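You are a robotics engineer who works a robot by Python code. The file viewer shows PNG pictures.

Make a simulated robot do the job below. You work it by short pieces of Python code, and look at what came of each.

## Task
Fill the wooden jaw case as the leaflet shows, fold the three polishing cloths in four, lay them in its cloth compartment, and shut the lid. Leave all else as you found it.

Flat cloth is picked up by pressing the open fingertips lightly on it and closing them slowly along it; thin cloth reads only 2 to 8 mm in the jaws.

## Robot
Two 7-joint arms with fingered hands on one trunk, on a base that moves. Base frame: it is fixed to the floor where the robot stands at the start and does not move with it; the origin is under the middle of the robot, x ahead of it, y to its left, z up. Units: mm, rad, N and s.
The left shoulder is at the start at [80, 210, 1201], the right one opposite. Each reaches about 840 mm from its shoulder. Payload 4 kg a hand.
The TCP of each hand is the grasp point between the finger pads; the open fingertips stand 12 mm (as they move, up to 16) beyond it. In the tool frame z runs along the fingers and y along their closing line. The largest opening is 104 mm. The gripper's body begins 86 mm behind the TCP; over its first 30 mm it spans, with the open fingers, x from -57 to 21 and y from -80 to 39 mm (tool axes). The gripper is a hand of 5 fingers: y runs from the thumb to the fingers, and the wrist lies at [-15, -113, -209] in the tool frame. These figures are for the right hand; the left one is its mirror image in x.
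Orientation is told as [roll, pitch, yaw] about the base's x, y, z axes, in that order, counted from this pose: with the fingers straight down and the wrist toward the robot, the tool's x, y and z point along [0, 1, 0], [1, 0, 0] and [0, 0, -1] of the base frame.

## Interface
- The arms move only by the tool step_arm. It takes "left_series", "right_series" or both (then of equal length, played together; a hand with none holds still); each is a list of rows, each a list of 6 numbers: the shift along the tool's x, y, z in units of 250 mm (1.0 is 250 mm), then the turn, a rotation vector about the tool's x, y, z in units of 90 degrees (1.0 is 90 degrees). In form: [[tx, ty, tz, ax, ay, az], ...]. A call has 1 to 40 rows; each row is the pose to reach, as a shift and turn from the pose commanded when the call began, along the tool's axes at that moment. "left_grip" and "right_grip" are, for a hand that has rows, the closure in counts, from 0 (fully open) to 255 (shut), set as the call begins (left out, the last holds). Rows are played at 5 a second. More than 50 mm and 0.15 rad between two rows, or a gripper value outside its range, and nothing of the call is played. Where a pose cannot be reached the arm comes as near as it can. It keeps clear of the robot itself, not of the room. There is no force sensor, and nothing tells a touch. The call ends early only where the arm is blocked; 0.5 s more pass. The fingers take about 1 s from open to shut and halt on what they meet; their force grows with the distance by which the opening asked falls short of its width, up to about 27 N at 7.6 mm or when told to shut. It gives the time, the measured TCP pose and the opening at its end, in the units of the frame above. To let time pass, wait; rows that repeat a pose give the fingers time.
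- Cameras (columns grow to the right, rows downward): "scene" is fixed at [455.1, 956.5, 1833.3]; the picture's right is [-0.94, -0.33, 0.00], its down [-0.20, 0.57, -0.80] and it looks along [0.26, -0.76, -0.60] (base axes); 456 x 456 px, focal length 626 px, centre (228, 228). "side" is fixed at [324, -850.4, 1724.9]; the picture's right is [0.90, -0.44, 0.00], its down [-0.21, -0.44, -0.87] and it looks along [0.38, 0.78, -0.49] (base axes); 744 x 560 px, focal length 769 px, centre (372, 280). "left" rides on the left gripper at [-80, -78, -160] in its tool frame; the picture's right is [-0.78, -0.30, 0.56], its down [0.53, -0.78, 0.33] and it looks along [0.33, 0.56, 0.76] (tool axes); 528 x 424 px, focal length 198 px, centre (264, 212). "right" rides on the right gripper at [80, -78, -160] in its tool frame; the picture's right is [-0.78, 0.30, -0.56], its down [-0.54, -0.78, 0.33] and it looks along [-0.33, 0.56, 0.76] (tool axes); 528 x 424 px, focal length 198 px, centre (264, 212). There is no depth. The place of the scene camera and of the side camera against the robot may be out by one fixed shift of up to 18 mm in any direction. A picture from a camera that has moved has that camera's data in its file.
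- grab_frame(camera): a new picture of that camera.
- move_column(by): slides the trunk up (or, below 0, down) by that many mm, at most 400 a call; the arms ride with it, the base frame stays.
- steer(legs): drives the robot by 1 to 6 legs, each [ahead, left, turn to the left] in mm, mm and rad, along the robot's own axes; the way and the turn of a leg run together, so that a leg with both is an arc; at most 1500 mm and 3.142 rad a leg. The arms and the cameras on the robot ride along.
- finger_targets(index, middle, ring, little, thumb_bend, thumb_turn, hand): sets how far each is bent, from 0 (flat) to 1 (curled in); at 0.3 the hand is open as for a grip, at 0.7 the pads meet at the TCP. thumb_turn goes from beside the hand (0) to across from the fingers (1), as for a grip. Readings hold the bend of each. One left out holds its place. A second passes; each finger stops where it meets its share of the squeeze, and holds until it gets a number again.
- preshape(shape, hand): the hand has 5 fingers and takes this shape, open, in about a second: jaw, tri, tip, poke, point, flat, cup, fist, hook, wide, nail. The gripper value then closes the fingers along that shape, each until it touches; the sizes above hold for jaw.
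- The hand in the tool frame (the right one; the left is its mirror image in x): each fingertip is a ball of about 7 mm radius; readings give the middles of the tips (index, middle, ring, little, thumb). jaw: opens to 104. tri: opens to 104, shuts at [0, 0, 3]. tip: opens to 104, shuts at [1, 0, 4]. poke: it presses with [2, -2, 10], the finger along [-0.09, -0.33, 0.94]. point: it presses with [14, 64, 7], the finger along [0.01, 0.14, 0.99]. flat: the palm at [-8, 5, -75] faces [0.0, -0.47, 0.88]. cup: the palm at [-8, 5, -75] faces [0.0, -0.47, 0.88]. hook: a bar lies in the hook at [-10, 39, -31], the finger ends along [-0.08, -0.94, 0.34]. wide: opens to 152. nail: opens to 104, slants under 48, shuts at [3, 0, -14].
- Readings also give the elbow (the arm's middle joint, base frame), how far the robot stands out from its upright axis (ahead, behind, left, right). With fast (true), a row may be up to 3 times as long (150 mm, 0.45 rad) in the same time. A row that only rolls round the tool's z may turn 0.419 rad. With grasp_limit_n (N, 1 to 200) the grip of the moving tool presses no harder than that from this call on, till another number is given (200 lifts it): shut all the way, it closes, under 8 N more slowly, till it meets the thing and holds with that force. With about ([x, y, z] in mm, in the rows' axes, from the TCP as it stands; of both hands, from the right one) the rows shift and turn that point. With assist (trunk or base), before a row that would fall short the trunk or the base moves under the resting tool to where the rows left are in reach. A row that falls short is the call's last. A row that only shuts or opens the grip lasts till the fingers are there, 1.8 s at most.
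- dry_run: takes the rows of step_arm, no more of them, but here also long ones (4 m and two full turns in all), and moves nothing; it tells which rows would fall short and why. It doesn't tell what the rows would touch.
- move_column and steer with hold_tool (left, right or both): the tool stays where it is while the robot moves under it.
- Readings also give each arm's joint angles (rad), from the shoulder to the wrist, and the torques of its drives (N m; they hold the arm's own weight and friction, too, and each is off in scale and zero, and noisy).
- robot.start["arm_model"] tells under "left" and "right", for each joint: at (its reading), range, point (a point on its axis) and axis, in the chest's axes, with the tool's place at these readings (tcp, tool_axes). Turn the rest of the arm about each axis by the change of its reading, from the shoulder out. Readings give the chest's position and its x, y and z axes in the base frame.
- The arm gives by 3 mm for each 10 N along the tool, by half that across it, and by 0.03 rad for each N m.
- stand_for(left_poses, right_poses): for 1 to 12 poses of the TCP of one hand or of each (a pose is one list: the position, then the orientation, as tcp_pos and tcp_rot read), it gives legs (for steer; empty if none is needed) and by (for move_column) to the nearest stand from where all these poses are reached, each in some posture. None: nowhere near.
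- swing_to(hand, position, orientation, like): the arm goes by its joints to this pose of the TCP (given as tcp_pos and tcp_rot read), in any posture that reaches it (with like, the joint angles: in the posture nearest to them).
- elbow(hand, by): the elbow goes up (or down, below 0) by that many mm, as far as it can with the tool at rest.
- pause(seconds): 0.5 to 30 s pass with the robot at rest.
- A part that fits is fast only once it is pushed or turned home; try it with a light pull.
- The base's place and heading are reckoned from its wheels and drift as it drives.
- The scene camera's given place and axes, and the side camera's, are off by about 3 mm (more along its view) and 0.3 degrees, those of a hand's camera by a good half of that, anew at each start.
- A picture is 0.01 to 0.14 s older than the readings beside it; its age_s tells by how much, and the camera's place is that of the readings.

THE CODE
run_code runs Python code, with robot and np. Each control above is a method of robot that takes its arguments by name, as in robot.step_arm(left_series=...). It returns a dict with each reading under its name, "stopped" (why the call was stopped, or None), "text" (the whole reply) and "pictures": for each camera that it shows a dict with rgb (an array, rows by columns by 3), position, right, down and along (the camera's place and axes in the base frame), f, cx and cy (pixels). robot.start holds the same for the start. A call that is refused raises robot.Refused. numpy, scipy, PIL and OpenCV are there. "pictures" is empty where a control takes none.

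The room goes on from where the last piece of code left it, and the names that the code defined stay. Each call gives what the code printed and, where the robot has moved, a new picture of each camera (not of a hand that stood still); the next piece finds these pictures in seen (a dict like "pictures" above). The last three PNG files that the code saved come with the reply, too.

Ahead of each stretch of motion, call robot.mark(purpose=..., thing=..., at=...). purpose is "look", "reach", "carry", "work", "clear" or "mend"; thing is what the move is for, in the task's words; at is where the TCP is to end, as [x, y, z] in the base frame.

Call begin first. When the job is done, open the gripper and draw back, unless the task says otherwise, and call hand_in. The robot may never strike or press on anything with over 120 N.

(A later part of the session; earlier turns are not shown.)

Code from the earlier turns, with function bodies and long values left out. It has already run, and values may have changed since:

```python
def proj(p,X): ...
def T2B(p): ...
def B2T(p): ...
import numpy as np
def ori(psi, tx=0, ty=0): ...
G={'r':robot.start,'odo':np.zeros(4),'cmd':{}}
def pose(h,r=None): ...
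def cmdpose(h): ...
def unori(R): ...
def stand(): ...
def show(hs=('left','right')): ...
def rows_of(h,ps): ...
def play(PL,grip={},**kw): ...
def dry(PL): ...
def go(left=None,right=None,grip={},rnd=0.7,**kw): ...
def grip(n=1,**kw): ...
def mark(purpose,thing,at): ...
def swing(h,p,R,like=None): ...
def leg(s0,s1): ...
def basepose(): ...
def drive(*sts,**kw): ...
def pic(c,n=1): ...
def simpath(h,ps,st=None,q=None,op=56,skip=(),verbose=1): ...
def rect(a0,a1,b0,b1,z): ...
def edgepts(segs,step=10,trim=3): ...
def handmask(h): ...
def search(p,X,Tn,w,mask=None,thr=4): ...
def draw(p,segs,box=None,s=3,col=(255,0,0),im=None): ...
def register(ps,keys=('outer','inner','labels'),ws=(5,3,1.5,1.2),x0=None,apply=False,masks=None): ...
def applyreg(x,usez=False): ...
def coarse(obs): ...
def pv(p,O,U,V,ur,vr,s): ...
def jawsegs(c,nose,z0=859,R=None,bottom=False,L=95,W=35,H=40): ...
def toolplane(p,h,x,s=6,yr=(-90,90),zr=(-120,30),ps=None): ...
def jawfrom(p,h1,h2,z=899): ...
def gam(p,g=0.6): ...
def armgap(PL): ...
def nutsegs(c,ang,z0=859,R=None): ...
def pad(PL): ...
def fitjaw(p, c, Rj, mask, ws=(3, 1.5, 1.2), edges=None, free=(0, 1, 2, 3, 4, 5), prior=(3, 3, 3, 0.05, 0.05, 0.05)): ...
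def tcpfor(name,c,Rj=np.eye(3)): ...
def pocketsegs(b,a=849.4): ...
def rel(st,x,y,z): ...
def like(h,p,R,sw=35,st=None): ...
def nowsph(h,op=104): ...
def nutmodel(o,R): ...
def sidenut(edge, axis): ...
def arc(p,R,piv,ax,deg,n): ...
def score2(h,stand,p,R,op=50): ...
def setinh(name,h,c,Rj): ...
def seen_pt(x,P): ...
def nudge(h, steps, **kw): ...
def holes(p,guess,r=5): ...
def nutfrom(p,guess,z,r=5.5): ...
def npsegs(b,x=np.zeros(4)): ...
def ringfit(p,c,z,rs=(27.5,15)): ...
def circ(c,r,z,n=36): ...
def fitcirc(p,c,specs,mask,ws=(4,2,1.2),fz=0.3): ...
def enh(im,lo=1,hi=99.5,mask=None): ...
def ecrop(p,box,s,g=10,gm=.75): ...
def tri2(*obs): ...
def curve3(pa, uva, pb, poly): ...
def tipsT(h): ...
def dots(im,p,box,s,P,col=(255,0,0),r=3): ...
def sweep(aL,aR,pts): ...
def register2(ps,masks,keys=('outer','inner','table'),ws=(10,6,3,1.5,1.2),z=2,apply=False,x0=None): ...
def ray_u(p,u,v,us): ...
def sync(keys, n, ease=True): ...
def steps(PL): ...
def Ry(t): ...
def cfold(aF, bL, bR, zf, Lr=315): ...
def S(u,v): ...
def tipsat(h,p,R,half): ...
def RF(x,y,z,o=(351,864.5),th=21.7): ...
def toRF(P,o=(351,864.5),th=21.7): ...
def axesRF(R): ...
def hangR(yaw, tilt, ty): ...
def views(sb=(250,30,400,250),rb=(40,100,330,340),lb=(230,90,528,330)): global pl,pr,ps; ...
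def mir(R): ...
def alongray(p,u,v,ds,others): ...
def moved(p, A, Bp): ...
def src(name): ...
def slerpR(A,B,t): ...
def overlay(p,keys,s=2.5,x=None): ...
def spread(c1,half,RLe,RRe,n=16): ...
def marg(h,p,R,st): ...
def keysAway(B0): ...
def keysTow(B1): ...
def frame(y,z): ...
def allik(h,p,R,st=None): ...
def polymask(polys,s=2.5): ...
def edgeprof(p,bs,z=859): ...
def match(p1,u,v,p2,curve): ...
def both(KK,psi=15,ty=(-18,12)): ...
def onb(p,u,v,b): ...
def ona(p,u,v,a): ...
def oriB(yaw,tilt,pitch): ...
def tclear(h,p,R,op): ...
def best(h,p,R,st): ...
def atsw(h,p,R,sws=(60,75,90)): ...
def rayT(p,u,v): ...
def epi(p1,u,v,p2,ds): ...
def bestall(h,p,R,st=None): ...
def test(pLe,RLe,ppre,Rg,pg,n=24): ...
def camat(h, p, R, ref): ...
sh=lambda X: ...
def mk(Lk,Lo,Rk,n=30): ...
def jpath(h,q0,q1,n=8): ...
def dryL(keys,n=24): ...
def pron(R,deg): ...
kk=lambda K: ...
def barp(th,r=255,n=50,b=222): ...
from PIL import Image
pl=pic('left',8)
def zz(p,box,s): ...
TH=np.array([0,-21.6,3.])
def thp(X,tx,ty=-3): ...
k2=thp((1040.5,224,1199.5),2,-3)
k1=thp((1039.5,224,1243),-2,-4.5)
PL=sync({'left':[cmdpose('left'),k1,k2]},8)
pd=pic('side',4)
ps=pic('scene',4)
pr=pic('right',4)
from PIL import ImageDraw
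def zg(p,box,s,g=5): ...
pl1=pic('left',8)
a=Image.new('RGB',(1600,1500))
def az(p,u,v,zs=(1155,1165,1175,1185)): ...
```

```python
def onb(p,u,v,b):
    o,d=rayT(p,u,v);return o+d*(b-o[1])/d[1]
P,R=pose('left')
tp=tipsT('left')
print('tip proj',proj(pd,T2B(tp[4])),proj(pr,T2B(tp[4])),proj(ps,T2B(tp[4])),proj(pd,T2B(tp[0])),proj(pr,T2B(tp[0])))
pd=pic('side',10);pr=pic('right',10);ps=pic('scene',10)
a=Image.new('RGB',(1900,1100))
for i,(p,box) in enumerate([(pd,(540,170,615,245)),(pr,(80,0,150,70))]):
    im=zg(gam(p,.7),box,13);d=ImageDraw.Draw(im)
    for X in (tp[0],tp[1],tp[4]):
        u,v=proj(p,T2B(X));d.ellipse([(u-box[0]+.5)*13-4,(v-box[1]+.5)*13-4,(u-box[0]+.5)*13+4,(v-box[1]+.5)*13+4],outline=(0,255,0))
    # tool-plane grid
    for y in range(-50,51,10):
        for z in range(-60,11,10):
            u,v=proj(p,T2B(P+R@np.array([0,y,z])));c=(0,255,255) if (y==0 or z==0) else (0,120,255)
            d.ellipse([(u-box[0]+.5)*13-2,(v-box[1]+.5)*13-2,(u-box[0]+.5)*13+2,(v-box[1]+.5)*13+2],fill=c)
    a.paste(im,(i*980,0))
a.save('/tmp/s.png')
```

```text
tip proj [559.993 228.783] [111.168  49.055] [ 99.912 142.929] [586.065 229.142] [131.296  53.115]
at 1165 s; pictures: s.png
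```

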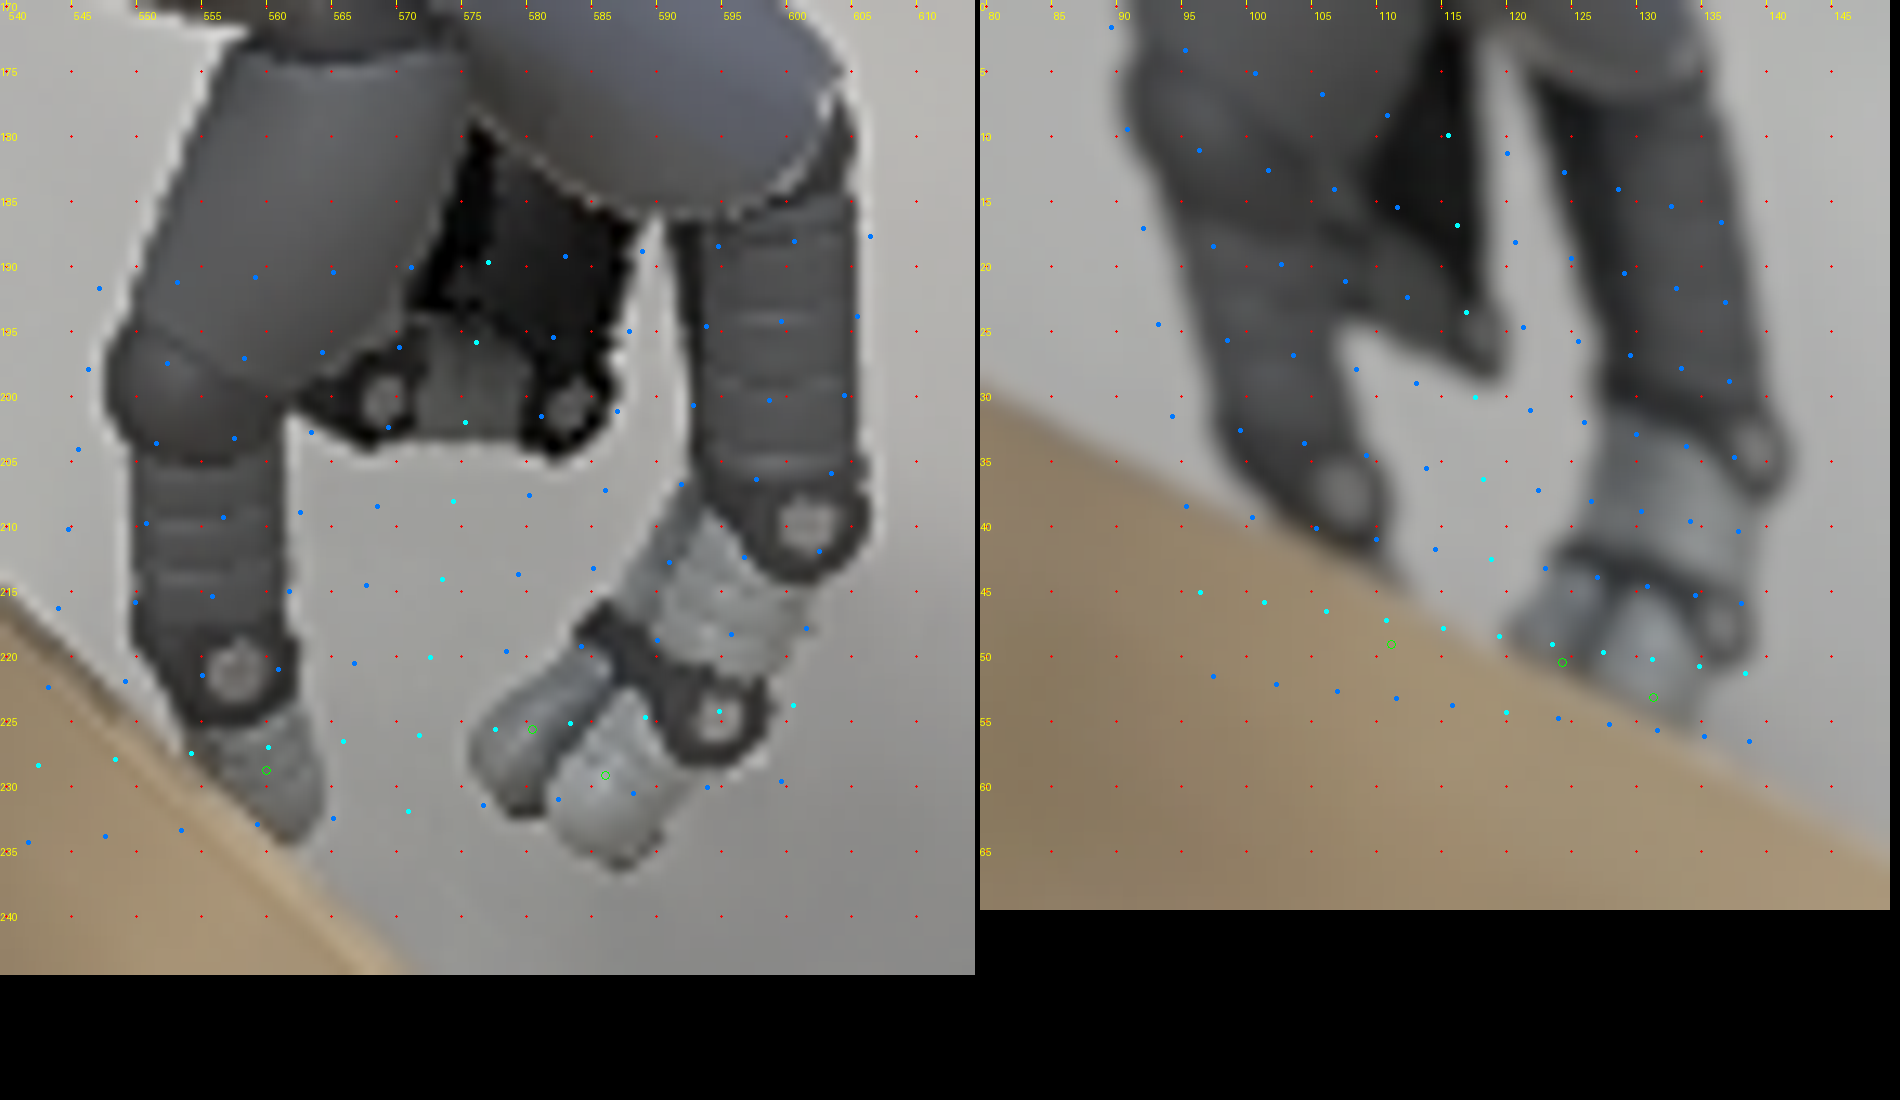

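```python
HG=np.array([937.,931.])
from scipy.optimize import brentq
back=np.array([(-22,10),(-26,7),(-28,3),(-30,0),(-38,-13),(-41,-30),(-42.5,-40),(-46,-50)],float)
pad=np.array([(-20,10),(-15,8),(-13.2,4),(-17,-10),(-20,-20),(-22,-30)],float)
fing=np.array([(20,11),(15,9),(12.8,4),(17,-6),(22,-14),(30,-30)],float)
def dens(c,n=15):return np.vstack([np.linspace(c[i],c[i+1],n) for i in range(len(c)-1)])
def w2(p,R,c):
    c=dens(c);return (p+np.c_[np.zeros(len(c)),c]@R.T)[:,[0,2]]
def lidc(X,th):
    t=np.radians(th);d=X-HG;return d@np.array([-np.cos(t),np.sin(t)]),d@np.array([np.sin(t),np.cos(t)])
def lidangle(p,R):
    X=w2(p,R,back)
    def f(th):
        r,n=lidc(X,th);m=r<292;return (n[m].min()-10) if m.any() else 50
    return 105.4 if f(105.4)>0 else brentq(f,60,105.4)
def rep(ps):
    for p,R in ps:
        th=lidangle(p,R);o=[]
        for r_,n_ in((267,40),(271,37)):
            B=barp(th,r_,n_)[[0,2]];o+=[np.linalg.norm(w2(p,R,pad)-B,axis=1).min()-5,np.linalg.norm(w2(p,R,fing)-B,axis=1).min()-5]
        tb=(p+R@TH)[[0,2]];print(p.round(1),unori(R).round(1),'lid',round(th,1),'ball r,n',np.round(lidc(tb,th),1),'gaps',np.round(o,1))
TH=np.array([0,-20,3.])
def key(th,r,n,tx,ty=-2):return thp(barp(th,r,n,224),tx,ty)
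ks=[cmdpose('left'),key(102.5,285,25.5,6),key(98.5,284,24.5,11),key(95,282,23.5,15),key(92.5,280,23.3,17,-1)]
PL=sync({'left':ks},12);steps(PL);rep(PL['left']);simpath('left',PL['left'],op=26,skip=('lid',));dry(PL)
print('then');rep([key(92.3,r,23.3,17,-1) for r in (276,272,268,264,260)])
```

```text
left max mm 8.6 max rad 0.036
[1058.5  224.1 1202.3] [ 0.   2.8 -2.8] lid 105.4 ball r,n [286.6  26.2] gaps [12.4 25.4  7.4 25.2]
[1053.5  224.1 1203.1] [ 0.   3.9 -2.5] lid 104.7 ball r,n [286.   24.8] gaps [12.7 23.3  7.8 23.1]
[1047.4  224.  1204. ] [ 0.   5.3 -2.2] lid 103.4 ball r,n [285.4  24.5] gaps [12.2 21.6  7.3 21.6]
[1040.1  224.  1205.2] [-0.   6.9 -2. ] lid 102.1 ball r,n [285.   23.5] gaps [12.4 19.2  7.4 19.6]
[1031.9  224.  1206.4] [ 0.   8.9 -2. ] lid 100.5 ball r,n [284.6  23.1] gaps [12.4 17.1  7.4 17.9]
[1023.4  224.  1207.4] [ 0. 11. -2.] lid 99.0 ball r,n [284.2  22. ] gaps [12.8 14.6  7.9 15.6]
[1015.2  223.9 1207.8] [-0.  12.7 -2. ] lid 97.4 ball r,n [283.4  21.6] gaps [12.7 12.5  7.9 14. ]
[1008.1  223.9 1207.7] [-0.  14.3 -2. ] lid 96.0 ball r,n [282.5  21.6] gaps [12.2 11.   7.5 12.9]
[1002.3  223.9 1207.5] [ 0.  15.4 -1.8] lid 94.9 ball r,n [281.7  21.3] gaps [12.2  9.8  7.4 11.8]
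[ 998.1  223.9 1207.2] [ 0.  16.  -1.5] lid 94.1 ball r,n [281.1  21. ] gaps [12.   8.9  7.2 11. ]
[ 994.8  223.9 1206.9] [ 0.  16.6 -1.2] lid 93.4 ball r,n [280.5  21.1] gaps [11.6  8.5  6.8 10.9]
[ 992.5  223.9 1206.7] [-0. 17. -1.] lid 93.0 ball r,n [280.2  21. ] gaps [11.5  8.1  6.7 10.5]
left rows 12 clear (89.6, 'wall', 5, 0) margin (0.31, 4, 0) end sw 42 [ 0.08  1.53 -0.73  0.44  0.71 -1.51  0.21]
['every row is in reach']
then
[ 991.4  223.9 1202.9] [-0. 17. -1.] lid 92.5 ball r,n [276.1  22.1] gaps [ 8.2  8.7  3.9 12.1]
[ 991.2  223.9 1198.9] [-0. 17. -1.] lid 92.4 ball r,n [272.   23.1] gaps [ 5.9 10.1  2.7 14.4]
[ 991.   223.9 1194.9] [-0. 17. -1.] lid 92.3 ball r,n [268.   23.3] gaps [ 5.4 12.   2.4 16.7]
[ 990.9  223.9 1190.9] [-0. 17. -1.] lid 92.3 ball r,n [264.   23.3] gaps [ 5.4 14.2  2.4 19.1]
[ 990.7  223.9 1186.9] [-0. 17. -1.] lid 92.3 ball r,n [260.   23.3] gaps [ 5.4 16.7  2.4 21.5]
at 1165 s; pictures: scene, side
```

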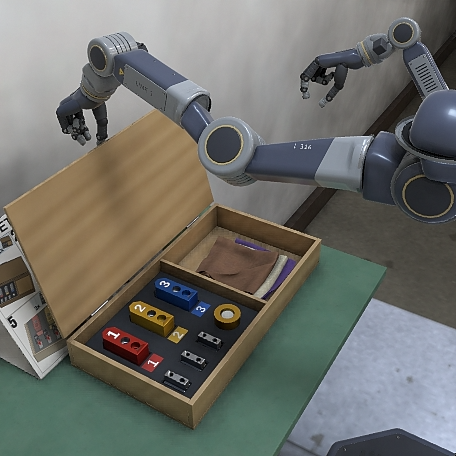

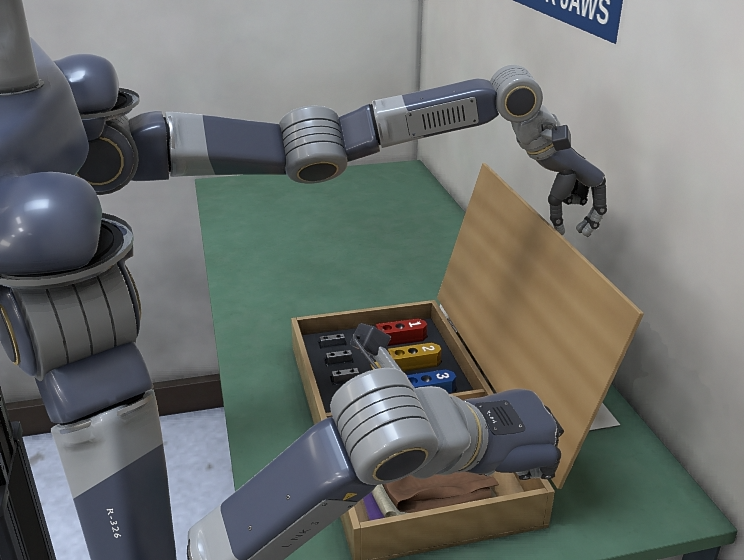

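```python
mark('work','lid of the jaw case',PL['left'][-1][0])
ok=play(PL);show(['left']);print(tipsT('left').round(1),G['r']['left_bend'])
pl2=pic('left',8);pd=pic('side',4);ps=pic('scene',4);pr=pic('right',4)
a=Image.new('RGB',(1800,1400));a.paste(zz(ps,(60,70,210,187),6),(0,0));a.paste(zz(pr,(0,0,150,117),6),(900,0));a.paste(zz(pd,(450,150,600,267),6),(0,700));a.paste(zz(pl2,(225,175,375,292),6),(900,700));a.save('/tmp/s.png')
```

```text
left joints allow a turn about the tool's z of: [0.524, -0.698]
t 1168.1 stopped None stand [ 294.5   67.5    0.2 1369.7]
left [ 988.5  222.5 1205.8] [ 0.1 16.9 -1.2] open 23.8 tri q [0.096, 1.518, -0.74, 0.478, 0.721, -1.518, 0.23] elb [ 669.  324. 1338.]
[[1007.2  213.5 1196.9]
 [1006.3  230.4 1196. ]
 [ 997.6  248.1 1259.9]
 [ 998.6  260.9 1266.5]
 [ 967.2  223.7 1208.5]] [0.6, 0.6, 0.95, 0.96, 0.62, 1.0]
at 1168 s; pictures: scene, left, side, s.png
```

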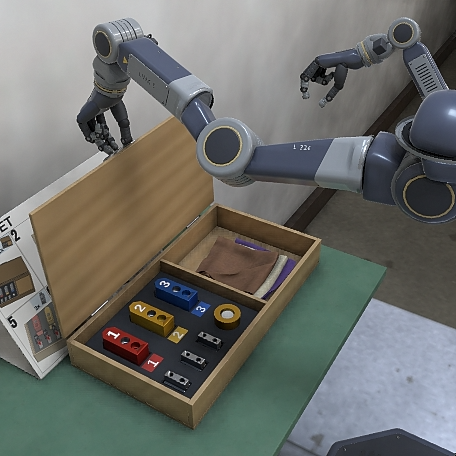

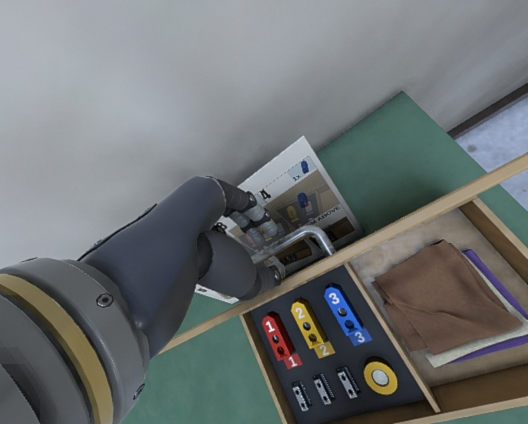

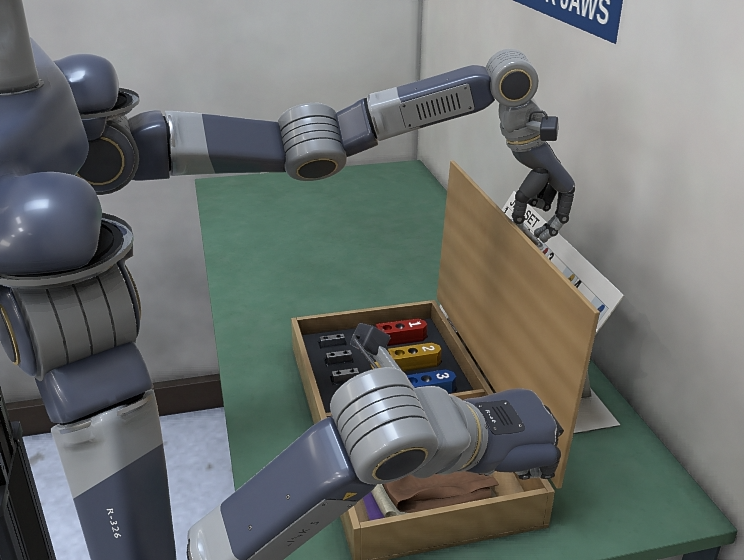

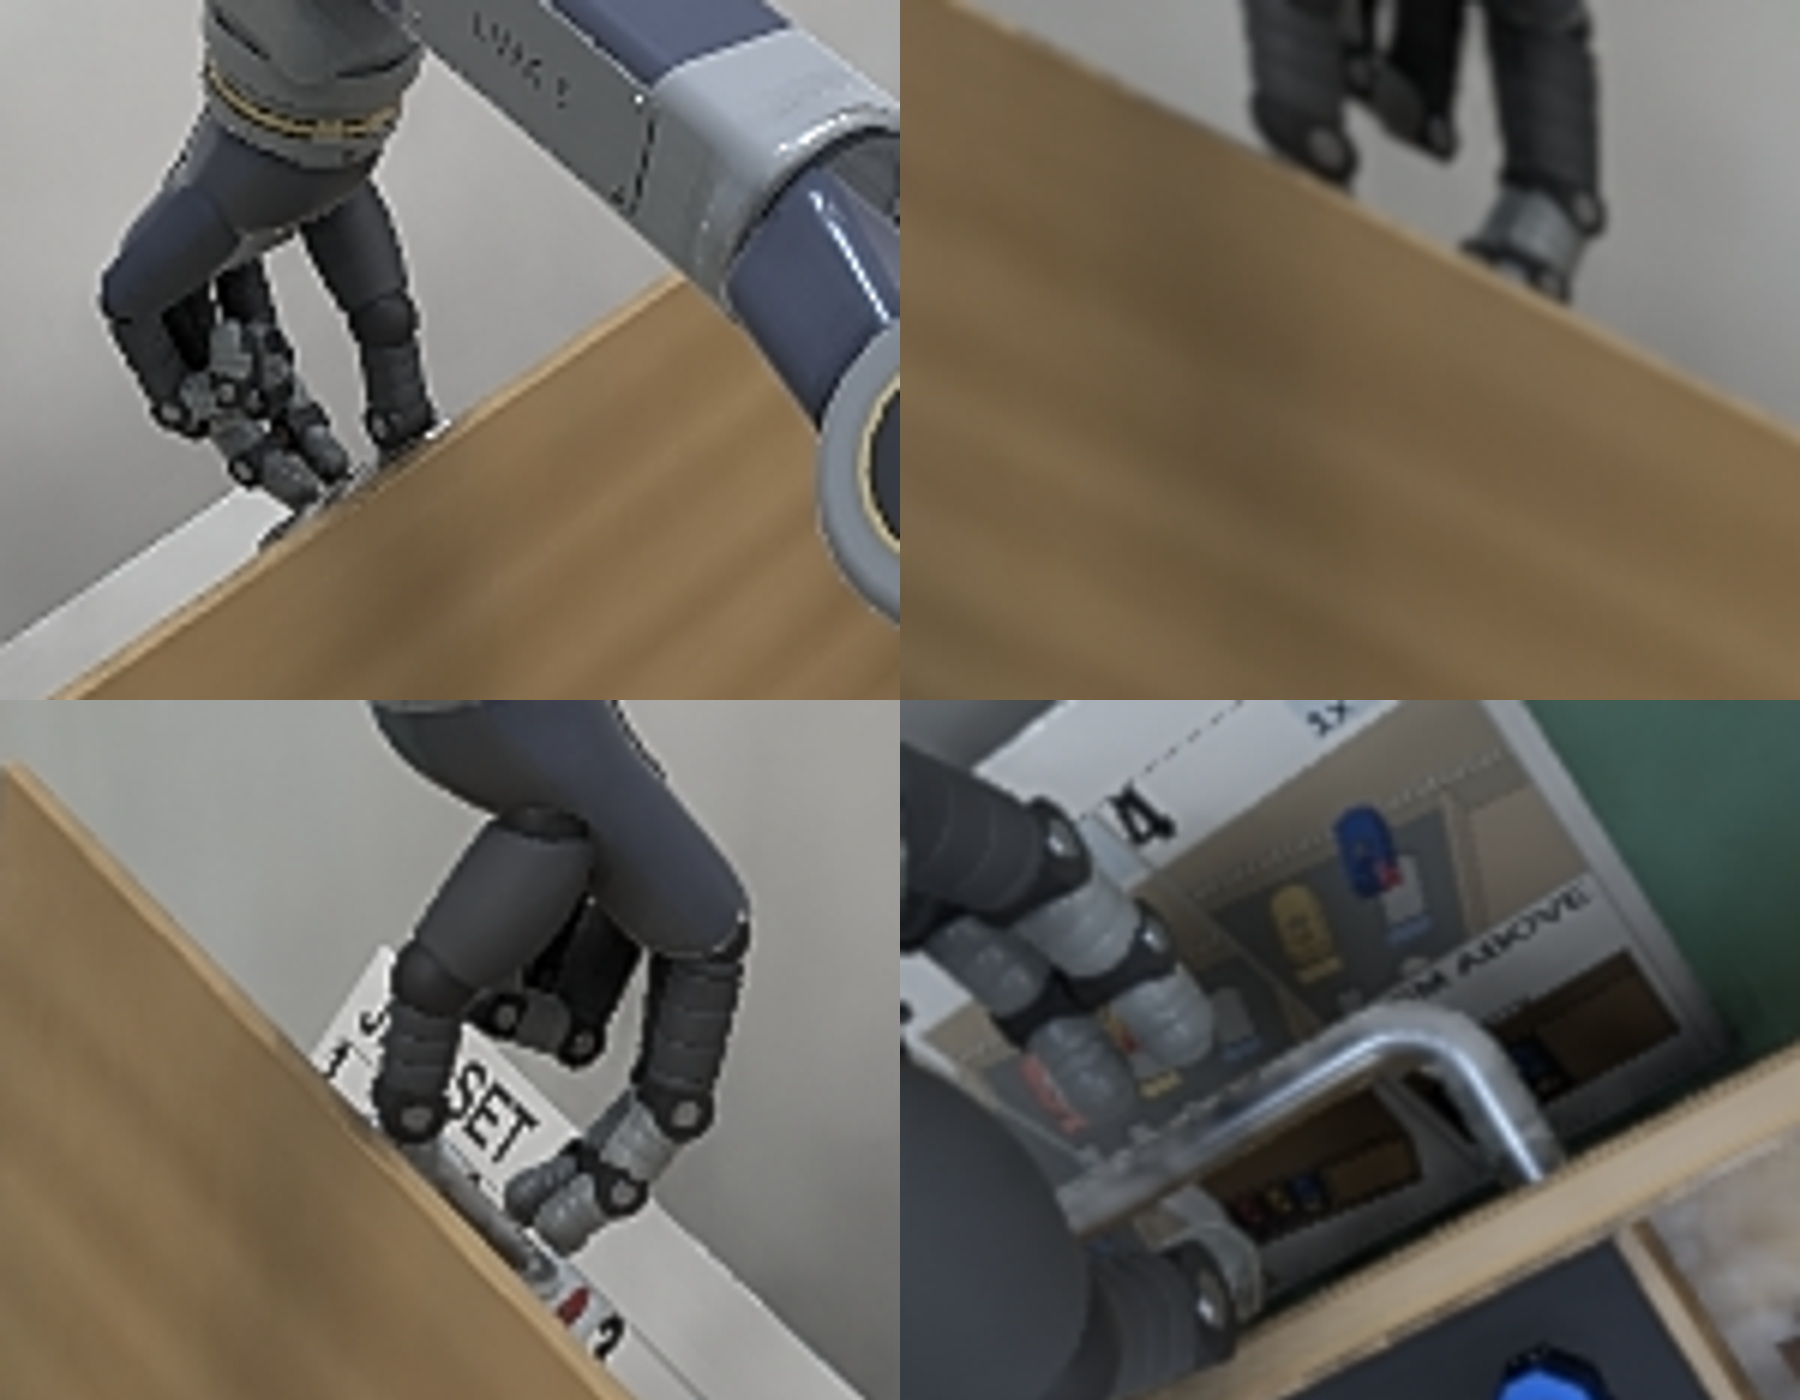

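```python
pd=pic('side',10);ps=pic('scene',10)
a=Image.new('RGB',(1900,1500));a.paste(zg(gam(pd,.8),(500,210,565,265),14),(0,0));a.paste(zg(gam(ps,.8),(95,125,145,170),17),(950,0));a.paste(zg(gam(pl2,.8),(250,215,350,270),13),(0,780));a.save('/tmp/s.png')
print(B2T(pl2['position']))
```

```text
[ 964.156  146.589 1383.8  ]
at 1168 s; pictures: s.png
```

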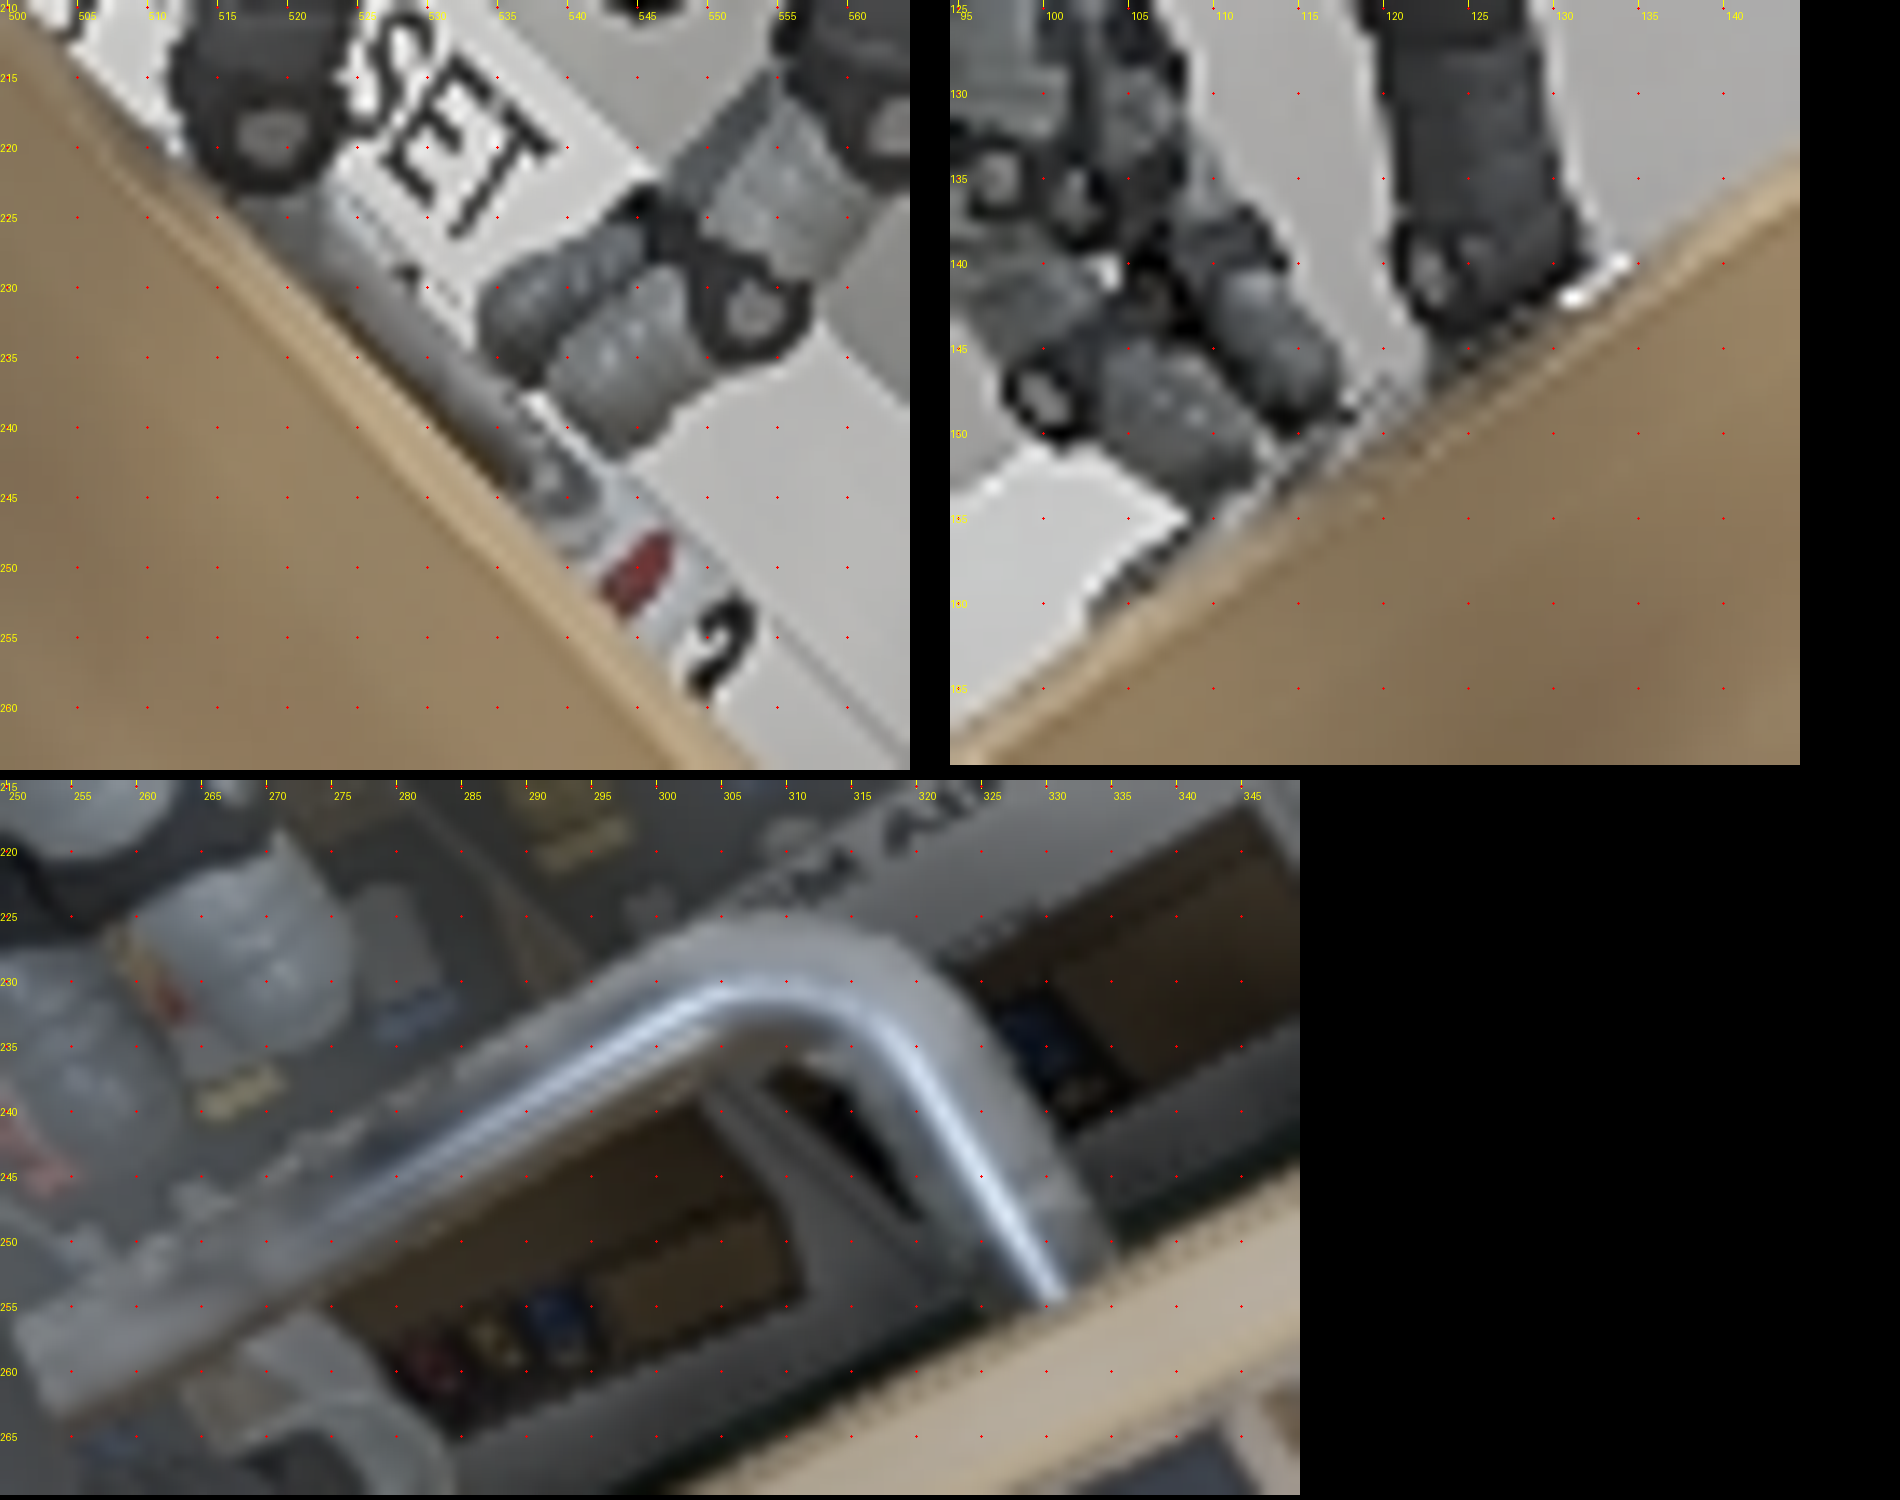

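```python
def ata(p,u,v,As):
    o,d=rayT(p,u,v);return [(o+d*(a-o[0])/d[0]).round(1).tolist() for a in As]
zs=(1185,1195,1205)
print('bar far',az(pl2,290,232.3,zs));print('bar near',az(pl2,295,243.3,zs))
print('back edge',az(pl2,335,252,(1215,1222)),az(pl2,400,218,(1215,1222)));print('front edge',az(pl2,338,263,(1215,1222)))
print('side bar top',ata(pd,530,232.3,(985,990,995)));print('scene bar top',ata(ps,107,156,(985,990,995)))
print('side lid back',ata(pd,545,254.8,(955,960)),'front',ata(pd,542,257.5,(945,950)))
print('scene lid back',ata(ps,100,163.5,(955,960)),ata(ps,140,136.3,(955,960)))
tp=tipsT('left')
for p in (pd,ps,pl2):print(proj(p,T2B(tp[0])),proj(p,T2B(tp[1])),proj(p,T2B(tp[4])))
```

```text
bar far [[998.3, 201.5, 1185.0], [996.6, 198.8, 1195.0], [994.8, 196.0, 1205.0]]
bar near [[986.0, 202.5, 1185.0], [984.9, 199.7, 1195.0], [983.8, 196.9, 1205.0]]
back edge [[961.2, 168.7, 1215.0], [961.3, 167.7, 1222.0]] [[961.4, 117.1, 1215.0], [961.6, 118.3, 1222.0]]
front edge [[952.9, 171.1, 1215.0], [953.4, 170.1, 1222.0]]
side bar top [[985.0, 211.8, 1205.2], [990.0, 221.7, 1200.1], [995.0, 231.5, 1194.9]]
scene bar top [[985.0, 265.3, 1208.6], [990.0, 260.0, 1204.4], [995.0, 254.7, 1200.2]]
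side lid back [[955.0, 100.3, 1226.3], [960.0, 109.6, 1221.0]] front [[945.0, 89.2, 1229.0], [950.0, 98.5, 1223.6]]
scene lid back [[955.0, 317.9, 1228.3], [960.0, 312.7, 1224.1]] [[955.0, 197.4, 1228.3], [960.0, 191.5, 1224.1]]
[542.287 235.25 ] [537.063 231.183] [516.287 228.313]
[115.688 146.905] [110.7   150.989] [127.713 149.2  ]
[272.41  230.366] [260.22  239.174] [278.367 273.427]
at 1168 s; pictures: none, as the robot has not moved
```

```python
G['cmd'].pop('left',None)
P,R=cmdpose('left');print(P)
P2=P+np.array([-1.0,0.5,-15.5])
PL=sync({'left':[(P,R),(P2,R)]},4)
mark('reach','lid handle of the jaw case',P2)
ok=play(PL);show(['left']);print(G['r']['left_bend'])
if ok and 19<G['r']['left_opening']<28:
    grip(left=255,n=3,grasp_limit_n=20);print(G['r']['left_bend'],G['r']['left_fingertips'])
pl3=pic('left',8);pd=pic('side',4);ps=pic('scene',4);pr=pic('right',4)
a=Image.new('RGB',(1800,1400));a.paste(zz(ps,(60,70,210,187),6),(0,0));a.paste(zz(pr,(0,0,150,117),6),(900,0));a.paste(zz(pd,(450,150,600,267),6),(0,700));a.paste(zz(gam(pl3,.75),(225,175,375,292),6),(900,700));a.save('/tmp/s.png')
```

```text
[ 988.531  222.485 1205.8  ]
left joints allow a turn about the tool's z of: [0.524, -0.698]
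t 1169.4 stopped None stand [ 294.9   66.6    0.2 1371.4]
left [ 988.2  223.5 1189.9] [ 0.1 17.  -1.3] open 25.4 tri q [0.117, 1.484, -0.784, 0.515, 0.754, -1.497, 0.248] elb [ 663.  329. 1330.]
[0.6, 0.6, 0.95, 0.96, 0.6, 1.0]
left joints allow a turn about the tool's z of: [0.524, -0.698]
t 1172.1 stopped None stand [ 295.8   67.5    0.2 1370.2]
left [ 986.4  223.  1187.7] [ 0.2 17.3 -1.3] open 0.0 tri q [0.12, 1.478, -0.784, 0.525, 0.752, -1.503, 0.253] elb [ 661.  330. 1328.]
[0.7, 0.72, 1.0, 1.0, 0.72, 1.0] [[-8.3, 5.5, 3.9], [10.4, 0.5, 3.3], [25.9, -4.8, -64.5], [36.2, -5.7, -70.6], [-1.2, -3.0, 2.0]]
at 1172 s; pictures: scene, left, side, s.png
```

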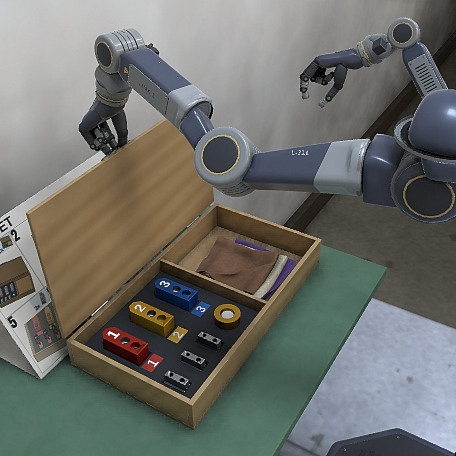

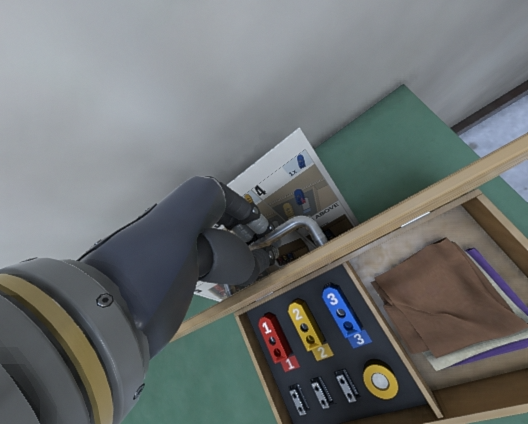

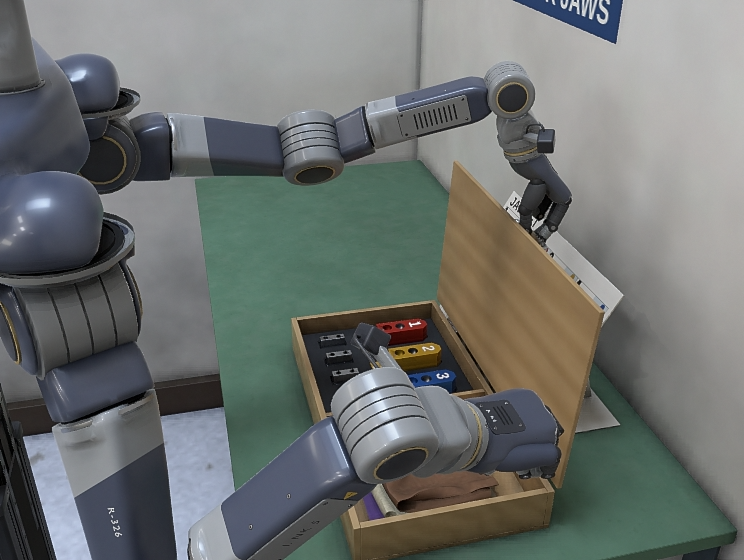

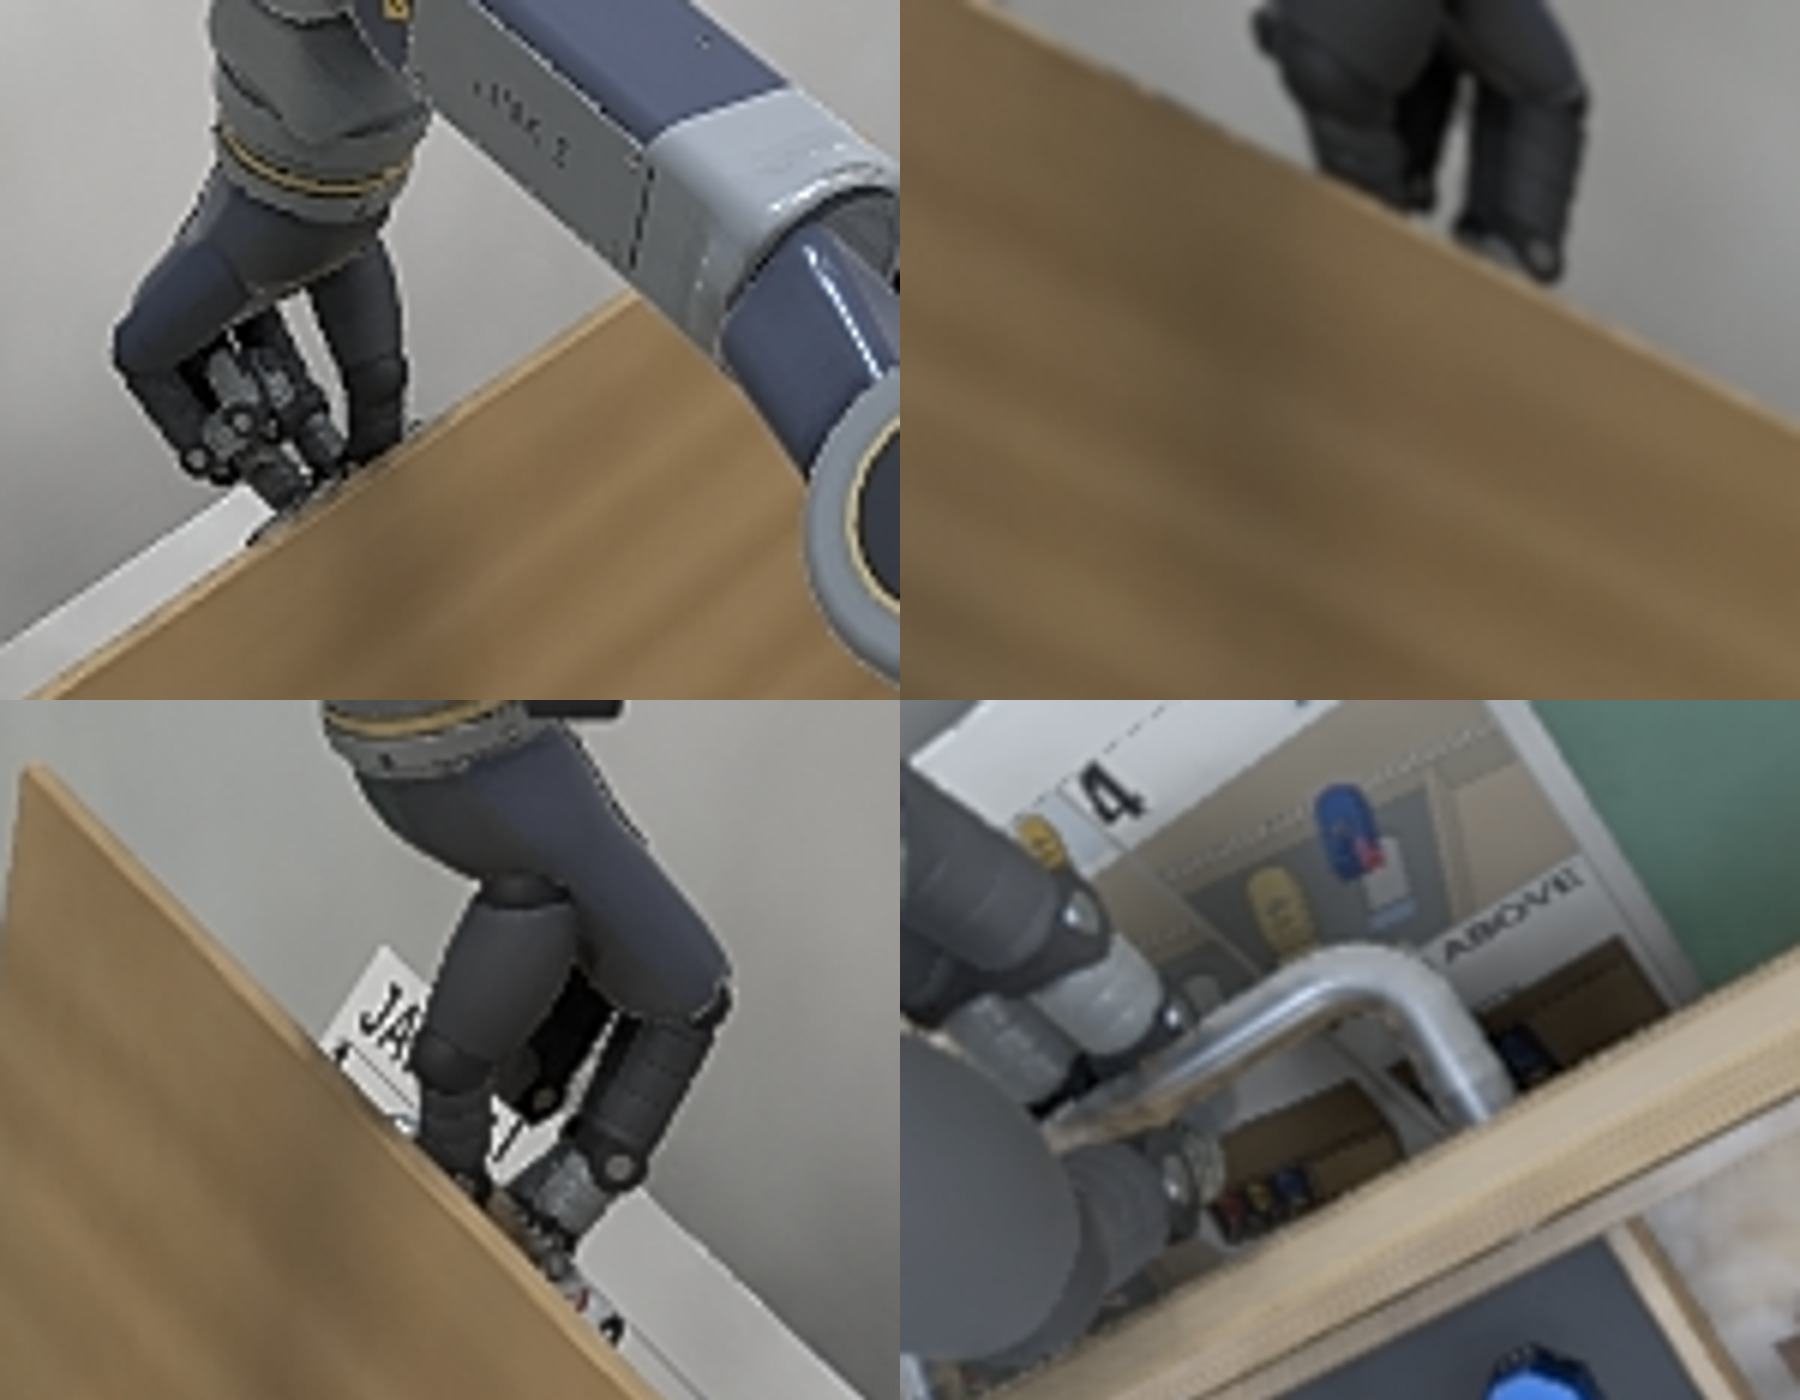

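```python
print(az(pl3,292,222,(1194,)),az(pl3,297,231.5,(1194,)))
HH=np.array([934.,930.])
Bt=np.array([0,2.,-9.5])
G['cmd'].pop('left',None);P,R=cmdpose('left');B0=P+R@Bt;print(B0,np.hypot(B0[0]-HH[0],B0[2]-HH[1]))
rho=269.5;off=np.degrees(np.arctan2(41,266))
th0=np.degrees(np.arctan2(B0[2]-HH[1],-(B0[0]-HH[0])))-off;rho0=np.hypot(B0[0]-HH[0],B0[2]-HH[1]);print(th0,rho0)
def arcp(th):
    rr=np.interp(th,[0,60,th0],[rho,rho,rho0]);t=np.radians(th+off)
    tx=np.interp(th,[0,30,55,75,th0],[-4,-1,5,12,17.3]);R=ori(0,tx,np.interp(th,[0,th0],[-1,-1.3]))
    return np.array([HH[0]-rr*np.cos(t),B0[1],HH[1]+rr*np.sin(t)])-R@Bt,R
N=24;s=np.arange(1,N+1)/N;s=.35*s+.65*s*s*(3-2*s)
A1=[arcp(th0+(9-th0)*x) for x in s];A2=[arcp(t) for t in (7.6,5.8,4,2.5,1.3,.4,-.3,-.8)]
steps({'left':A1});simpath('left',A1+A2,op=5,skip=('lid',),verbose=2);dry({'left':A1+A2});print(armgap({'left':A1+A2}))
```

```text
[[997.3, 189.5, 1194.0]] [[987.6, 189.8, 1194.0]]
[ 991.171  223.219 1196.178] 272.2480717241202
93.35978709234742 272.2480717241202
left max mm 21.7 max rad 0.028
0 [ 979.  223. 1189.] [-0. 17. -1.] 45 [ 0.15  1.45 -0.79  0.61  0.75 -1.53  0.28] (136.3, 'leaf', 5)
1 [ 970.  223. 1190.] [-0. 16. -1.] 45 [ 0.19  1.41 -0.79  0.71  0.75 -1.56  0.32] (145.2, 'leaf', 5)
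2 [ 958.  223. 1192.] [-0. 16. -1.] 45 [ 0.22  1.38 -0.8   0.82  0.75 -1.59  0.36] (156.0, 'leaf', 5)
3 [ 945.  223. 1192.] [-0. 15. -1.] 45 [ 0.26  1.34 -0.81  0.94  0.74 -1.63  0.4 ] (168.4, 'leaf', 5)
4 [ 929.  223. 1192.] [-0. 14. -1.] 45 [ 0.31  1.3  -0.82  1.06  0.74 -1.66  0.44] (181.9, 'leaf', 5)
5 [ 912.  223. 1192.] [ 0. 13. -1.] 45 [ 0.35  1.26 -0.83  1.18  0.73 -1.69  0.48] (196.1, 'leaf', 5)
6 [ 894.  223. 1189.] [-0. 11. -1.] 45 [ 0.39  1.22 -0.85  1.3   0.72 -1.71  0.53] (210.8, 'leaf', 5)
7 [ 874.  223. 1185.] [-0. 10. -1.] 45 [ 0.44  1.17 -0.87  1.43  0.71 -1.73  0.57] (225.4, 'leaf', 5)
8 [ 855.  223. 1180.] [-0.  8. -1.] 45 [ 0.49  1.12 -0.9   1.55  0.69 -1.75  0.61] (239.6, 'leaf', 5)
9 [ 835.  223. 1173.] [-0.  7. -1.] 45 [ 0.54  1.07 -0.93  1.66  0.67 -1.75  0.65] (233.1, 'case', 35)
10 [ 815.  223. 1164.] [-0.  5. -1.] 45 [ 0.59  1.02 -0.98  1.77  0.64 -1.75  0.68] (224.2, 'case', 35)
11 [ 796.  223. 1154.] [ 0.  4. -1.] 45 [ 0.65  0.97 -1.03  1.87  0.61 -1.75  0.71] (216.7, 'case', 0)
12 [ 778.  223. 1142.] [-0.  3. -1.] 45 [ 0.71  0.91 -1.1   1.95  0.57 -1.74  0.74] (205.2, 'case', 0)
13 [ 761.  223. 1129.] [-0.  2. -1.] 45 [ 0.78  0.86 -1.18  2.03  0.52 -1.71  0.76] (192.3, 'case', 0)
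14 [ 745.  223. 1115.] [-0.  1. -1.] 45 [ 0.86  0.81 -1.29  2.09  0.47 -1.68  0.78] (178.4, 'case', 0)
15 [ 731.  223. 1100.] [-0. -0. -1.] 45 [ 0.95  0.77 -1.41  2.14  0.4  -1.63  0.8 ] (163.8, 'case', 0)
16 [ 719.  223. 1085.] [-0. -1. -1.] 45 [ 1.05  0.73 -1.54  2.18  0.33 -1.58  0.82] (148.9, 'case', 0)
17 [ 708.  223. 1070.] [-0. -2. -1.] 45 [ 1.14  0.71 -1.66  2.2   0.27 -1.53  0.83] (133.9, 'case', 0)
18 [ 699.  223. 1055.] [-0. -2. -1.] 45 [ 1.23  0.69 -1.79  2.21  0.22 -1.47  0.85] (119.5, 'case', 0)
19 [ 692.  223. 1042.] [-0. -2. -1.] 45 [ 1.31  0.69 -1.9   2.21  0.16 -1.42  0.87] (105.4, 'case', 6)
20 [ 686.  223. 1029.] [ 0. -2. -1.] 45 [ 1.38  0.68 -1.99  2.2   0.11 -1.37  0.89] (91.9, 'case', 6)
21 [ 681.  223. 1018.] [-0. -3. -1.] 45 [ 1.43  0.68 -2.07  2.19  0.07 -1.32  0.91] (80.3, 'case', 6)
22 [ 678.  223. 1009.] [-0. -3. -1.] 45 [ 1.47  0.68 -2.13  2.18  0.04 -1.29  0.93] (70.9, 'case', 6)
23 [ 676.  223. 1003.] [-0. -3. -1.] 45 [ 1.49  0.68 -2.17  2.17  0.01 -1.26  0.94] (63.9, 'case', 6)
24 [674. 223. 996.] [-0. -3. -1.] 45 [ 1.51  0.68 -2.21  2.16 -0.01 -1.24  0.95] (57.4, 'case', 6)
25 [672. 223. 988.] [ 0. -3. -1.] 45 [ 1.54  0.68 -2.25  2.15 -0.04 -1.21  0.97] (49.0, 'case', 6)
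26 [670. 223. 980.] [-0. -4. -1.] 45 [ 1.56  0.68 -2.29  2.13 -0.07 -1.18  0.98] (40.5, 'case', 6)
27 [668. 223. 973.] [-0. -4. -1.] 45 [ 1.58  0.68 -2.32  2.12 -0.09 -1.16  1.  ] (33.5, 'case', 6)
28 [667. 223. 967.] [-0. -4. -1.] 45 [ 1.59  0.68 -2.34  2.1  -0.11 -1.14  1.01] (27.9, 'case', 6)
29 [667. 223. 963.] [ 0. -4. -1.] 45 [ 1.6   0.68 -2.36  2.09 -0.12 -1.12  1.02] (23.7, 'case', 6)
30 [666. 223. 960.] [-0. -4. -1.] 45 [ 1.61  0.68 -2.37  2.08 -0.13 -1.11  1.03] (20.4, 'case', 6)
31 [666. 223. 958.] [-0. -4. -1.] 45 [ 1.61  0.68 -2.38  2.08 -0.13 -1.11  1.03] (18.1, 'case', 6)
left rows 32 clear (18.1, 'case', 6, 31) margin (0.19, 3, 31) end sw 45 [ 1.61  0.68 -2.38  2.08 -0.13 -1.11  1.03]
['every row is in reach']
[371, 373, 375, 371, 366, 362, 357, 351, 340, 330, 321, 315, 310, 308, 308, 310, 313, 317, 319, 318, 318, 318, 319, 321, 322, 323, 326, 328, 329, 330, 331, 331]
at 1172 s; pictures: scene, side
```

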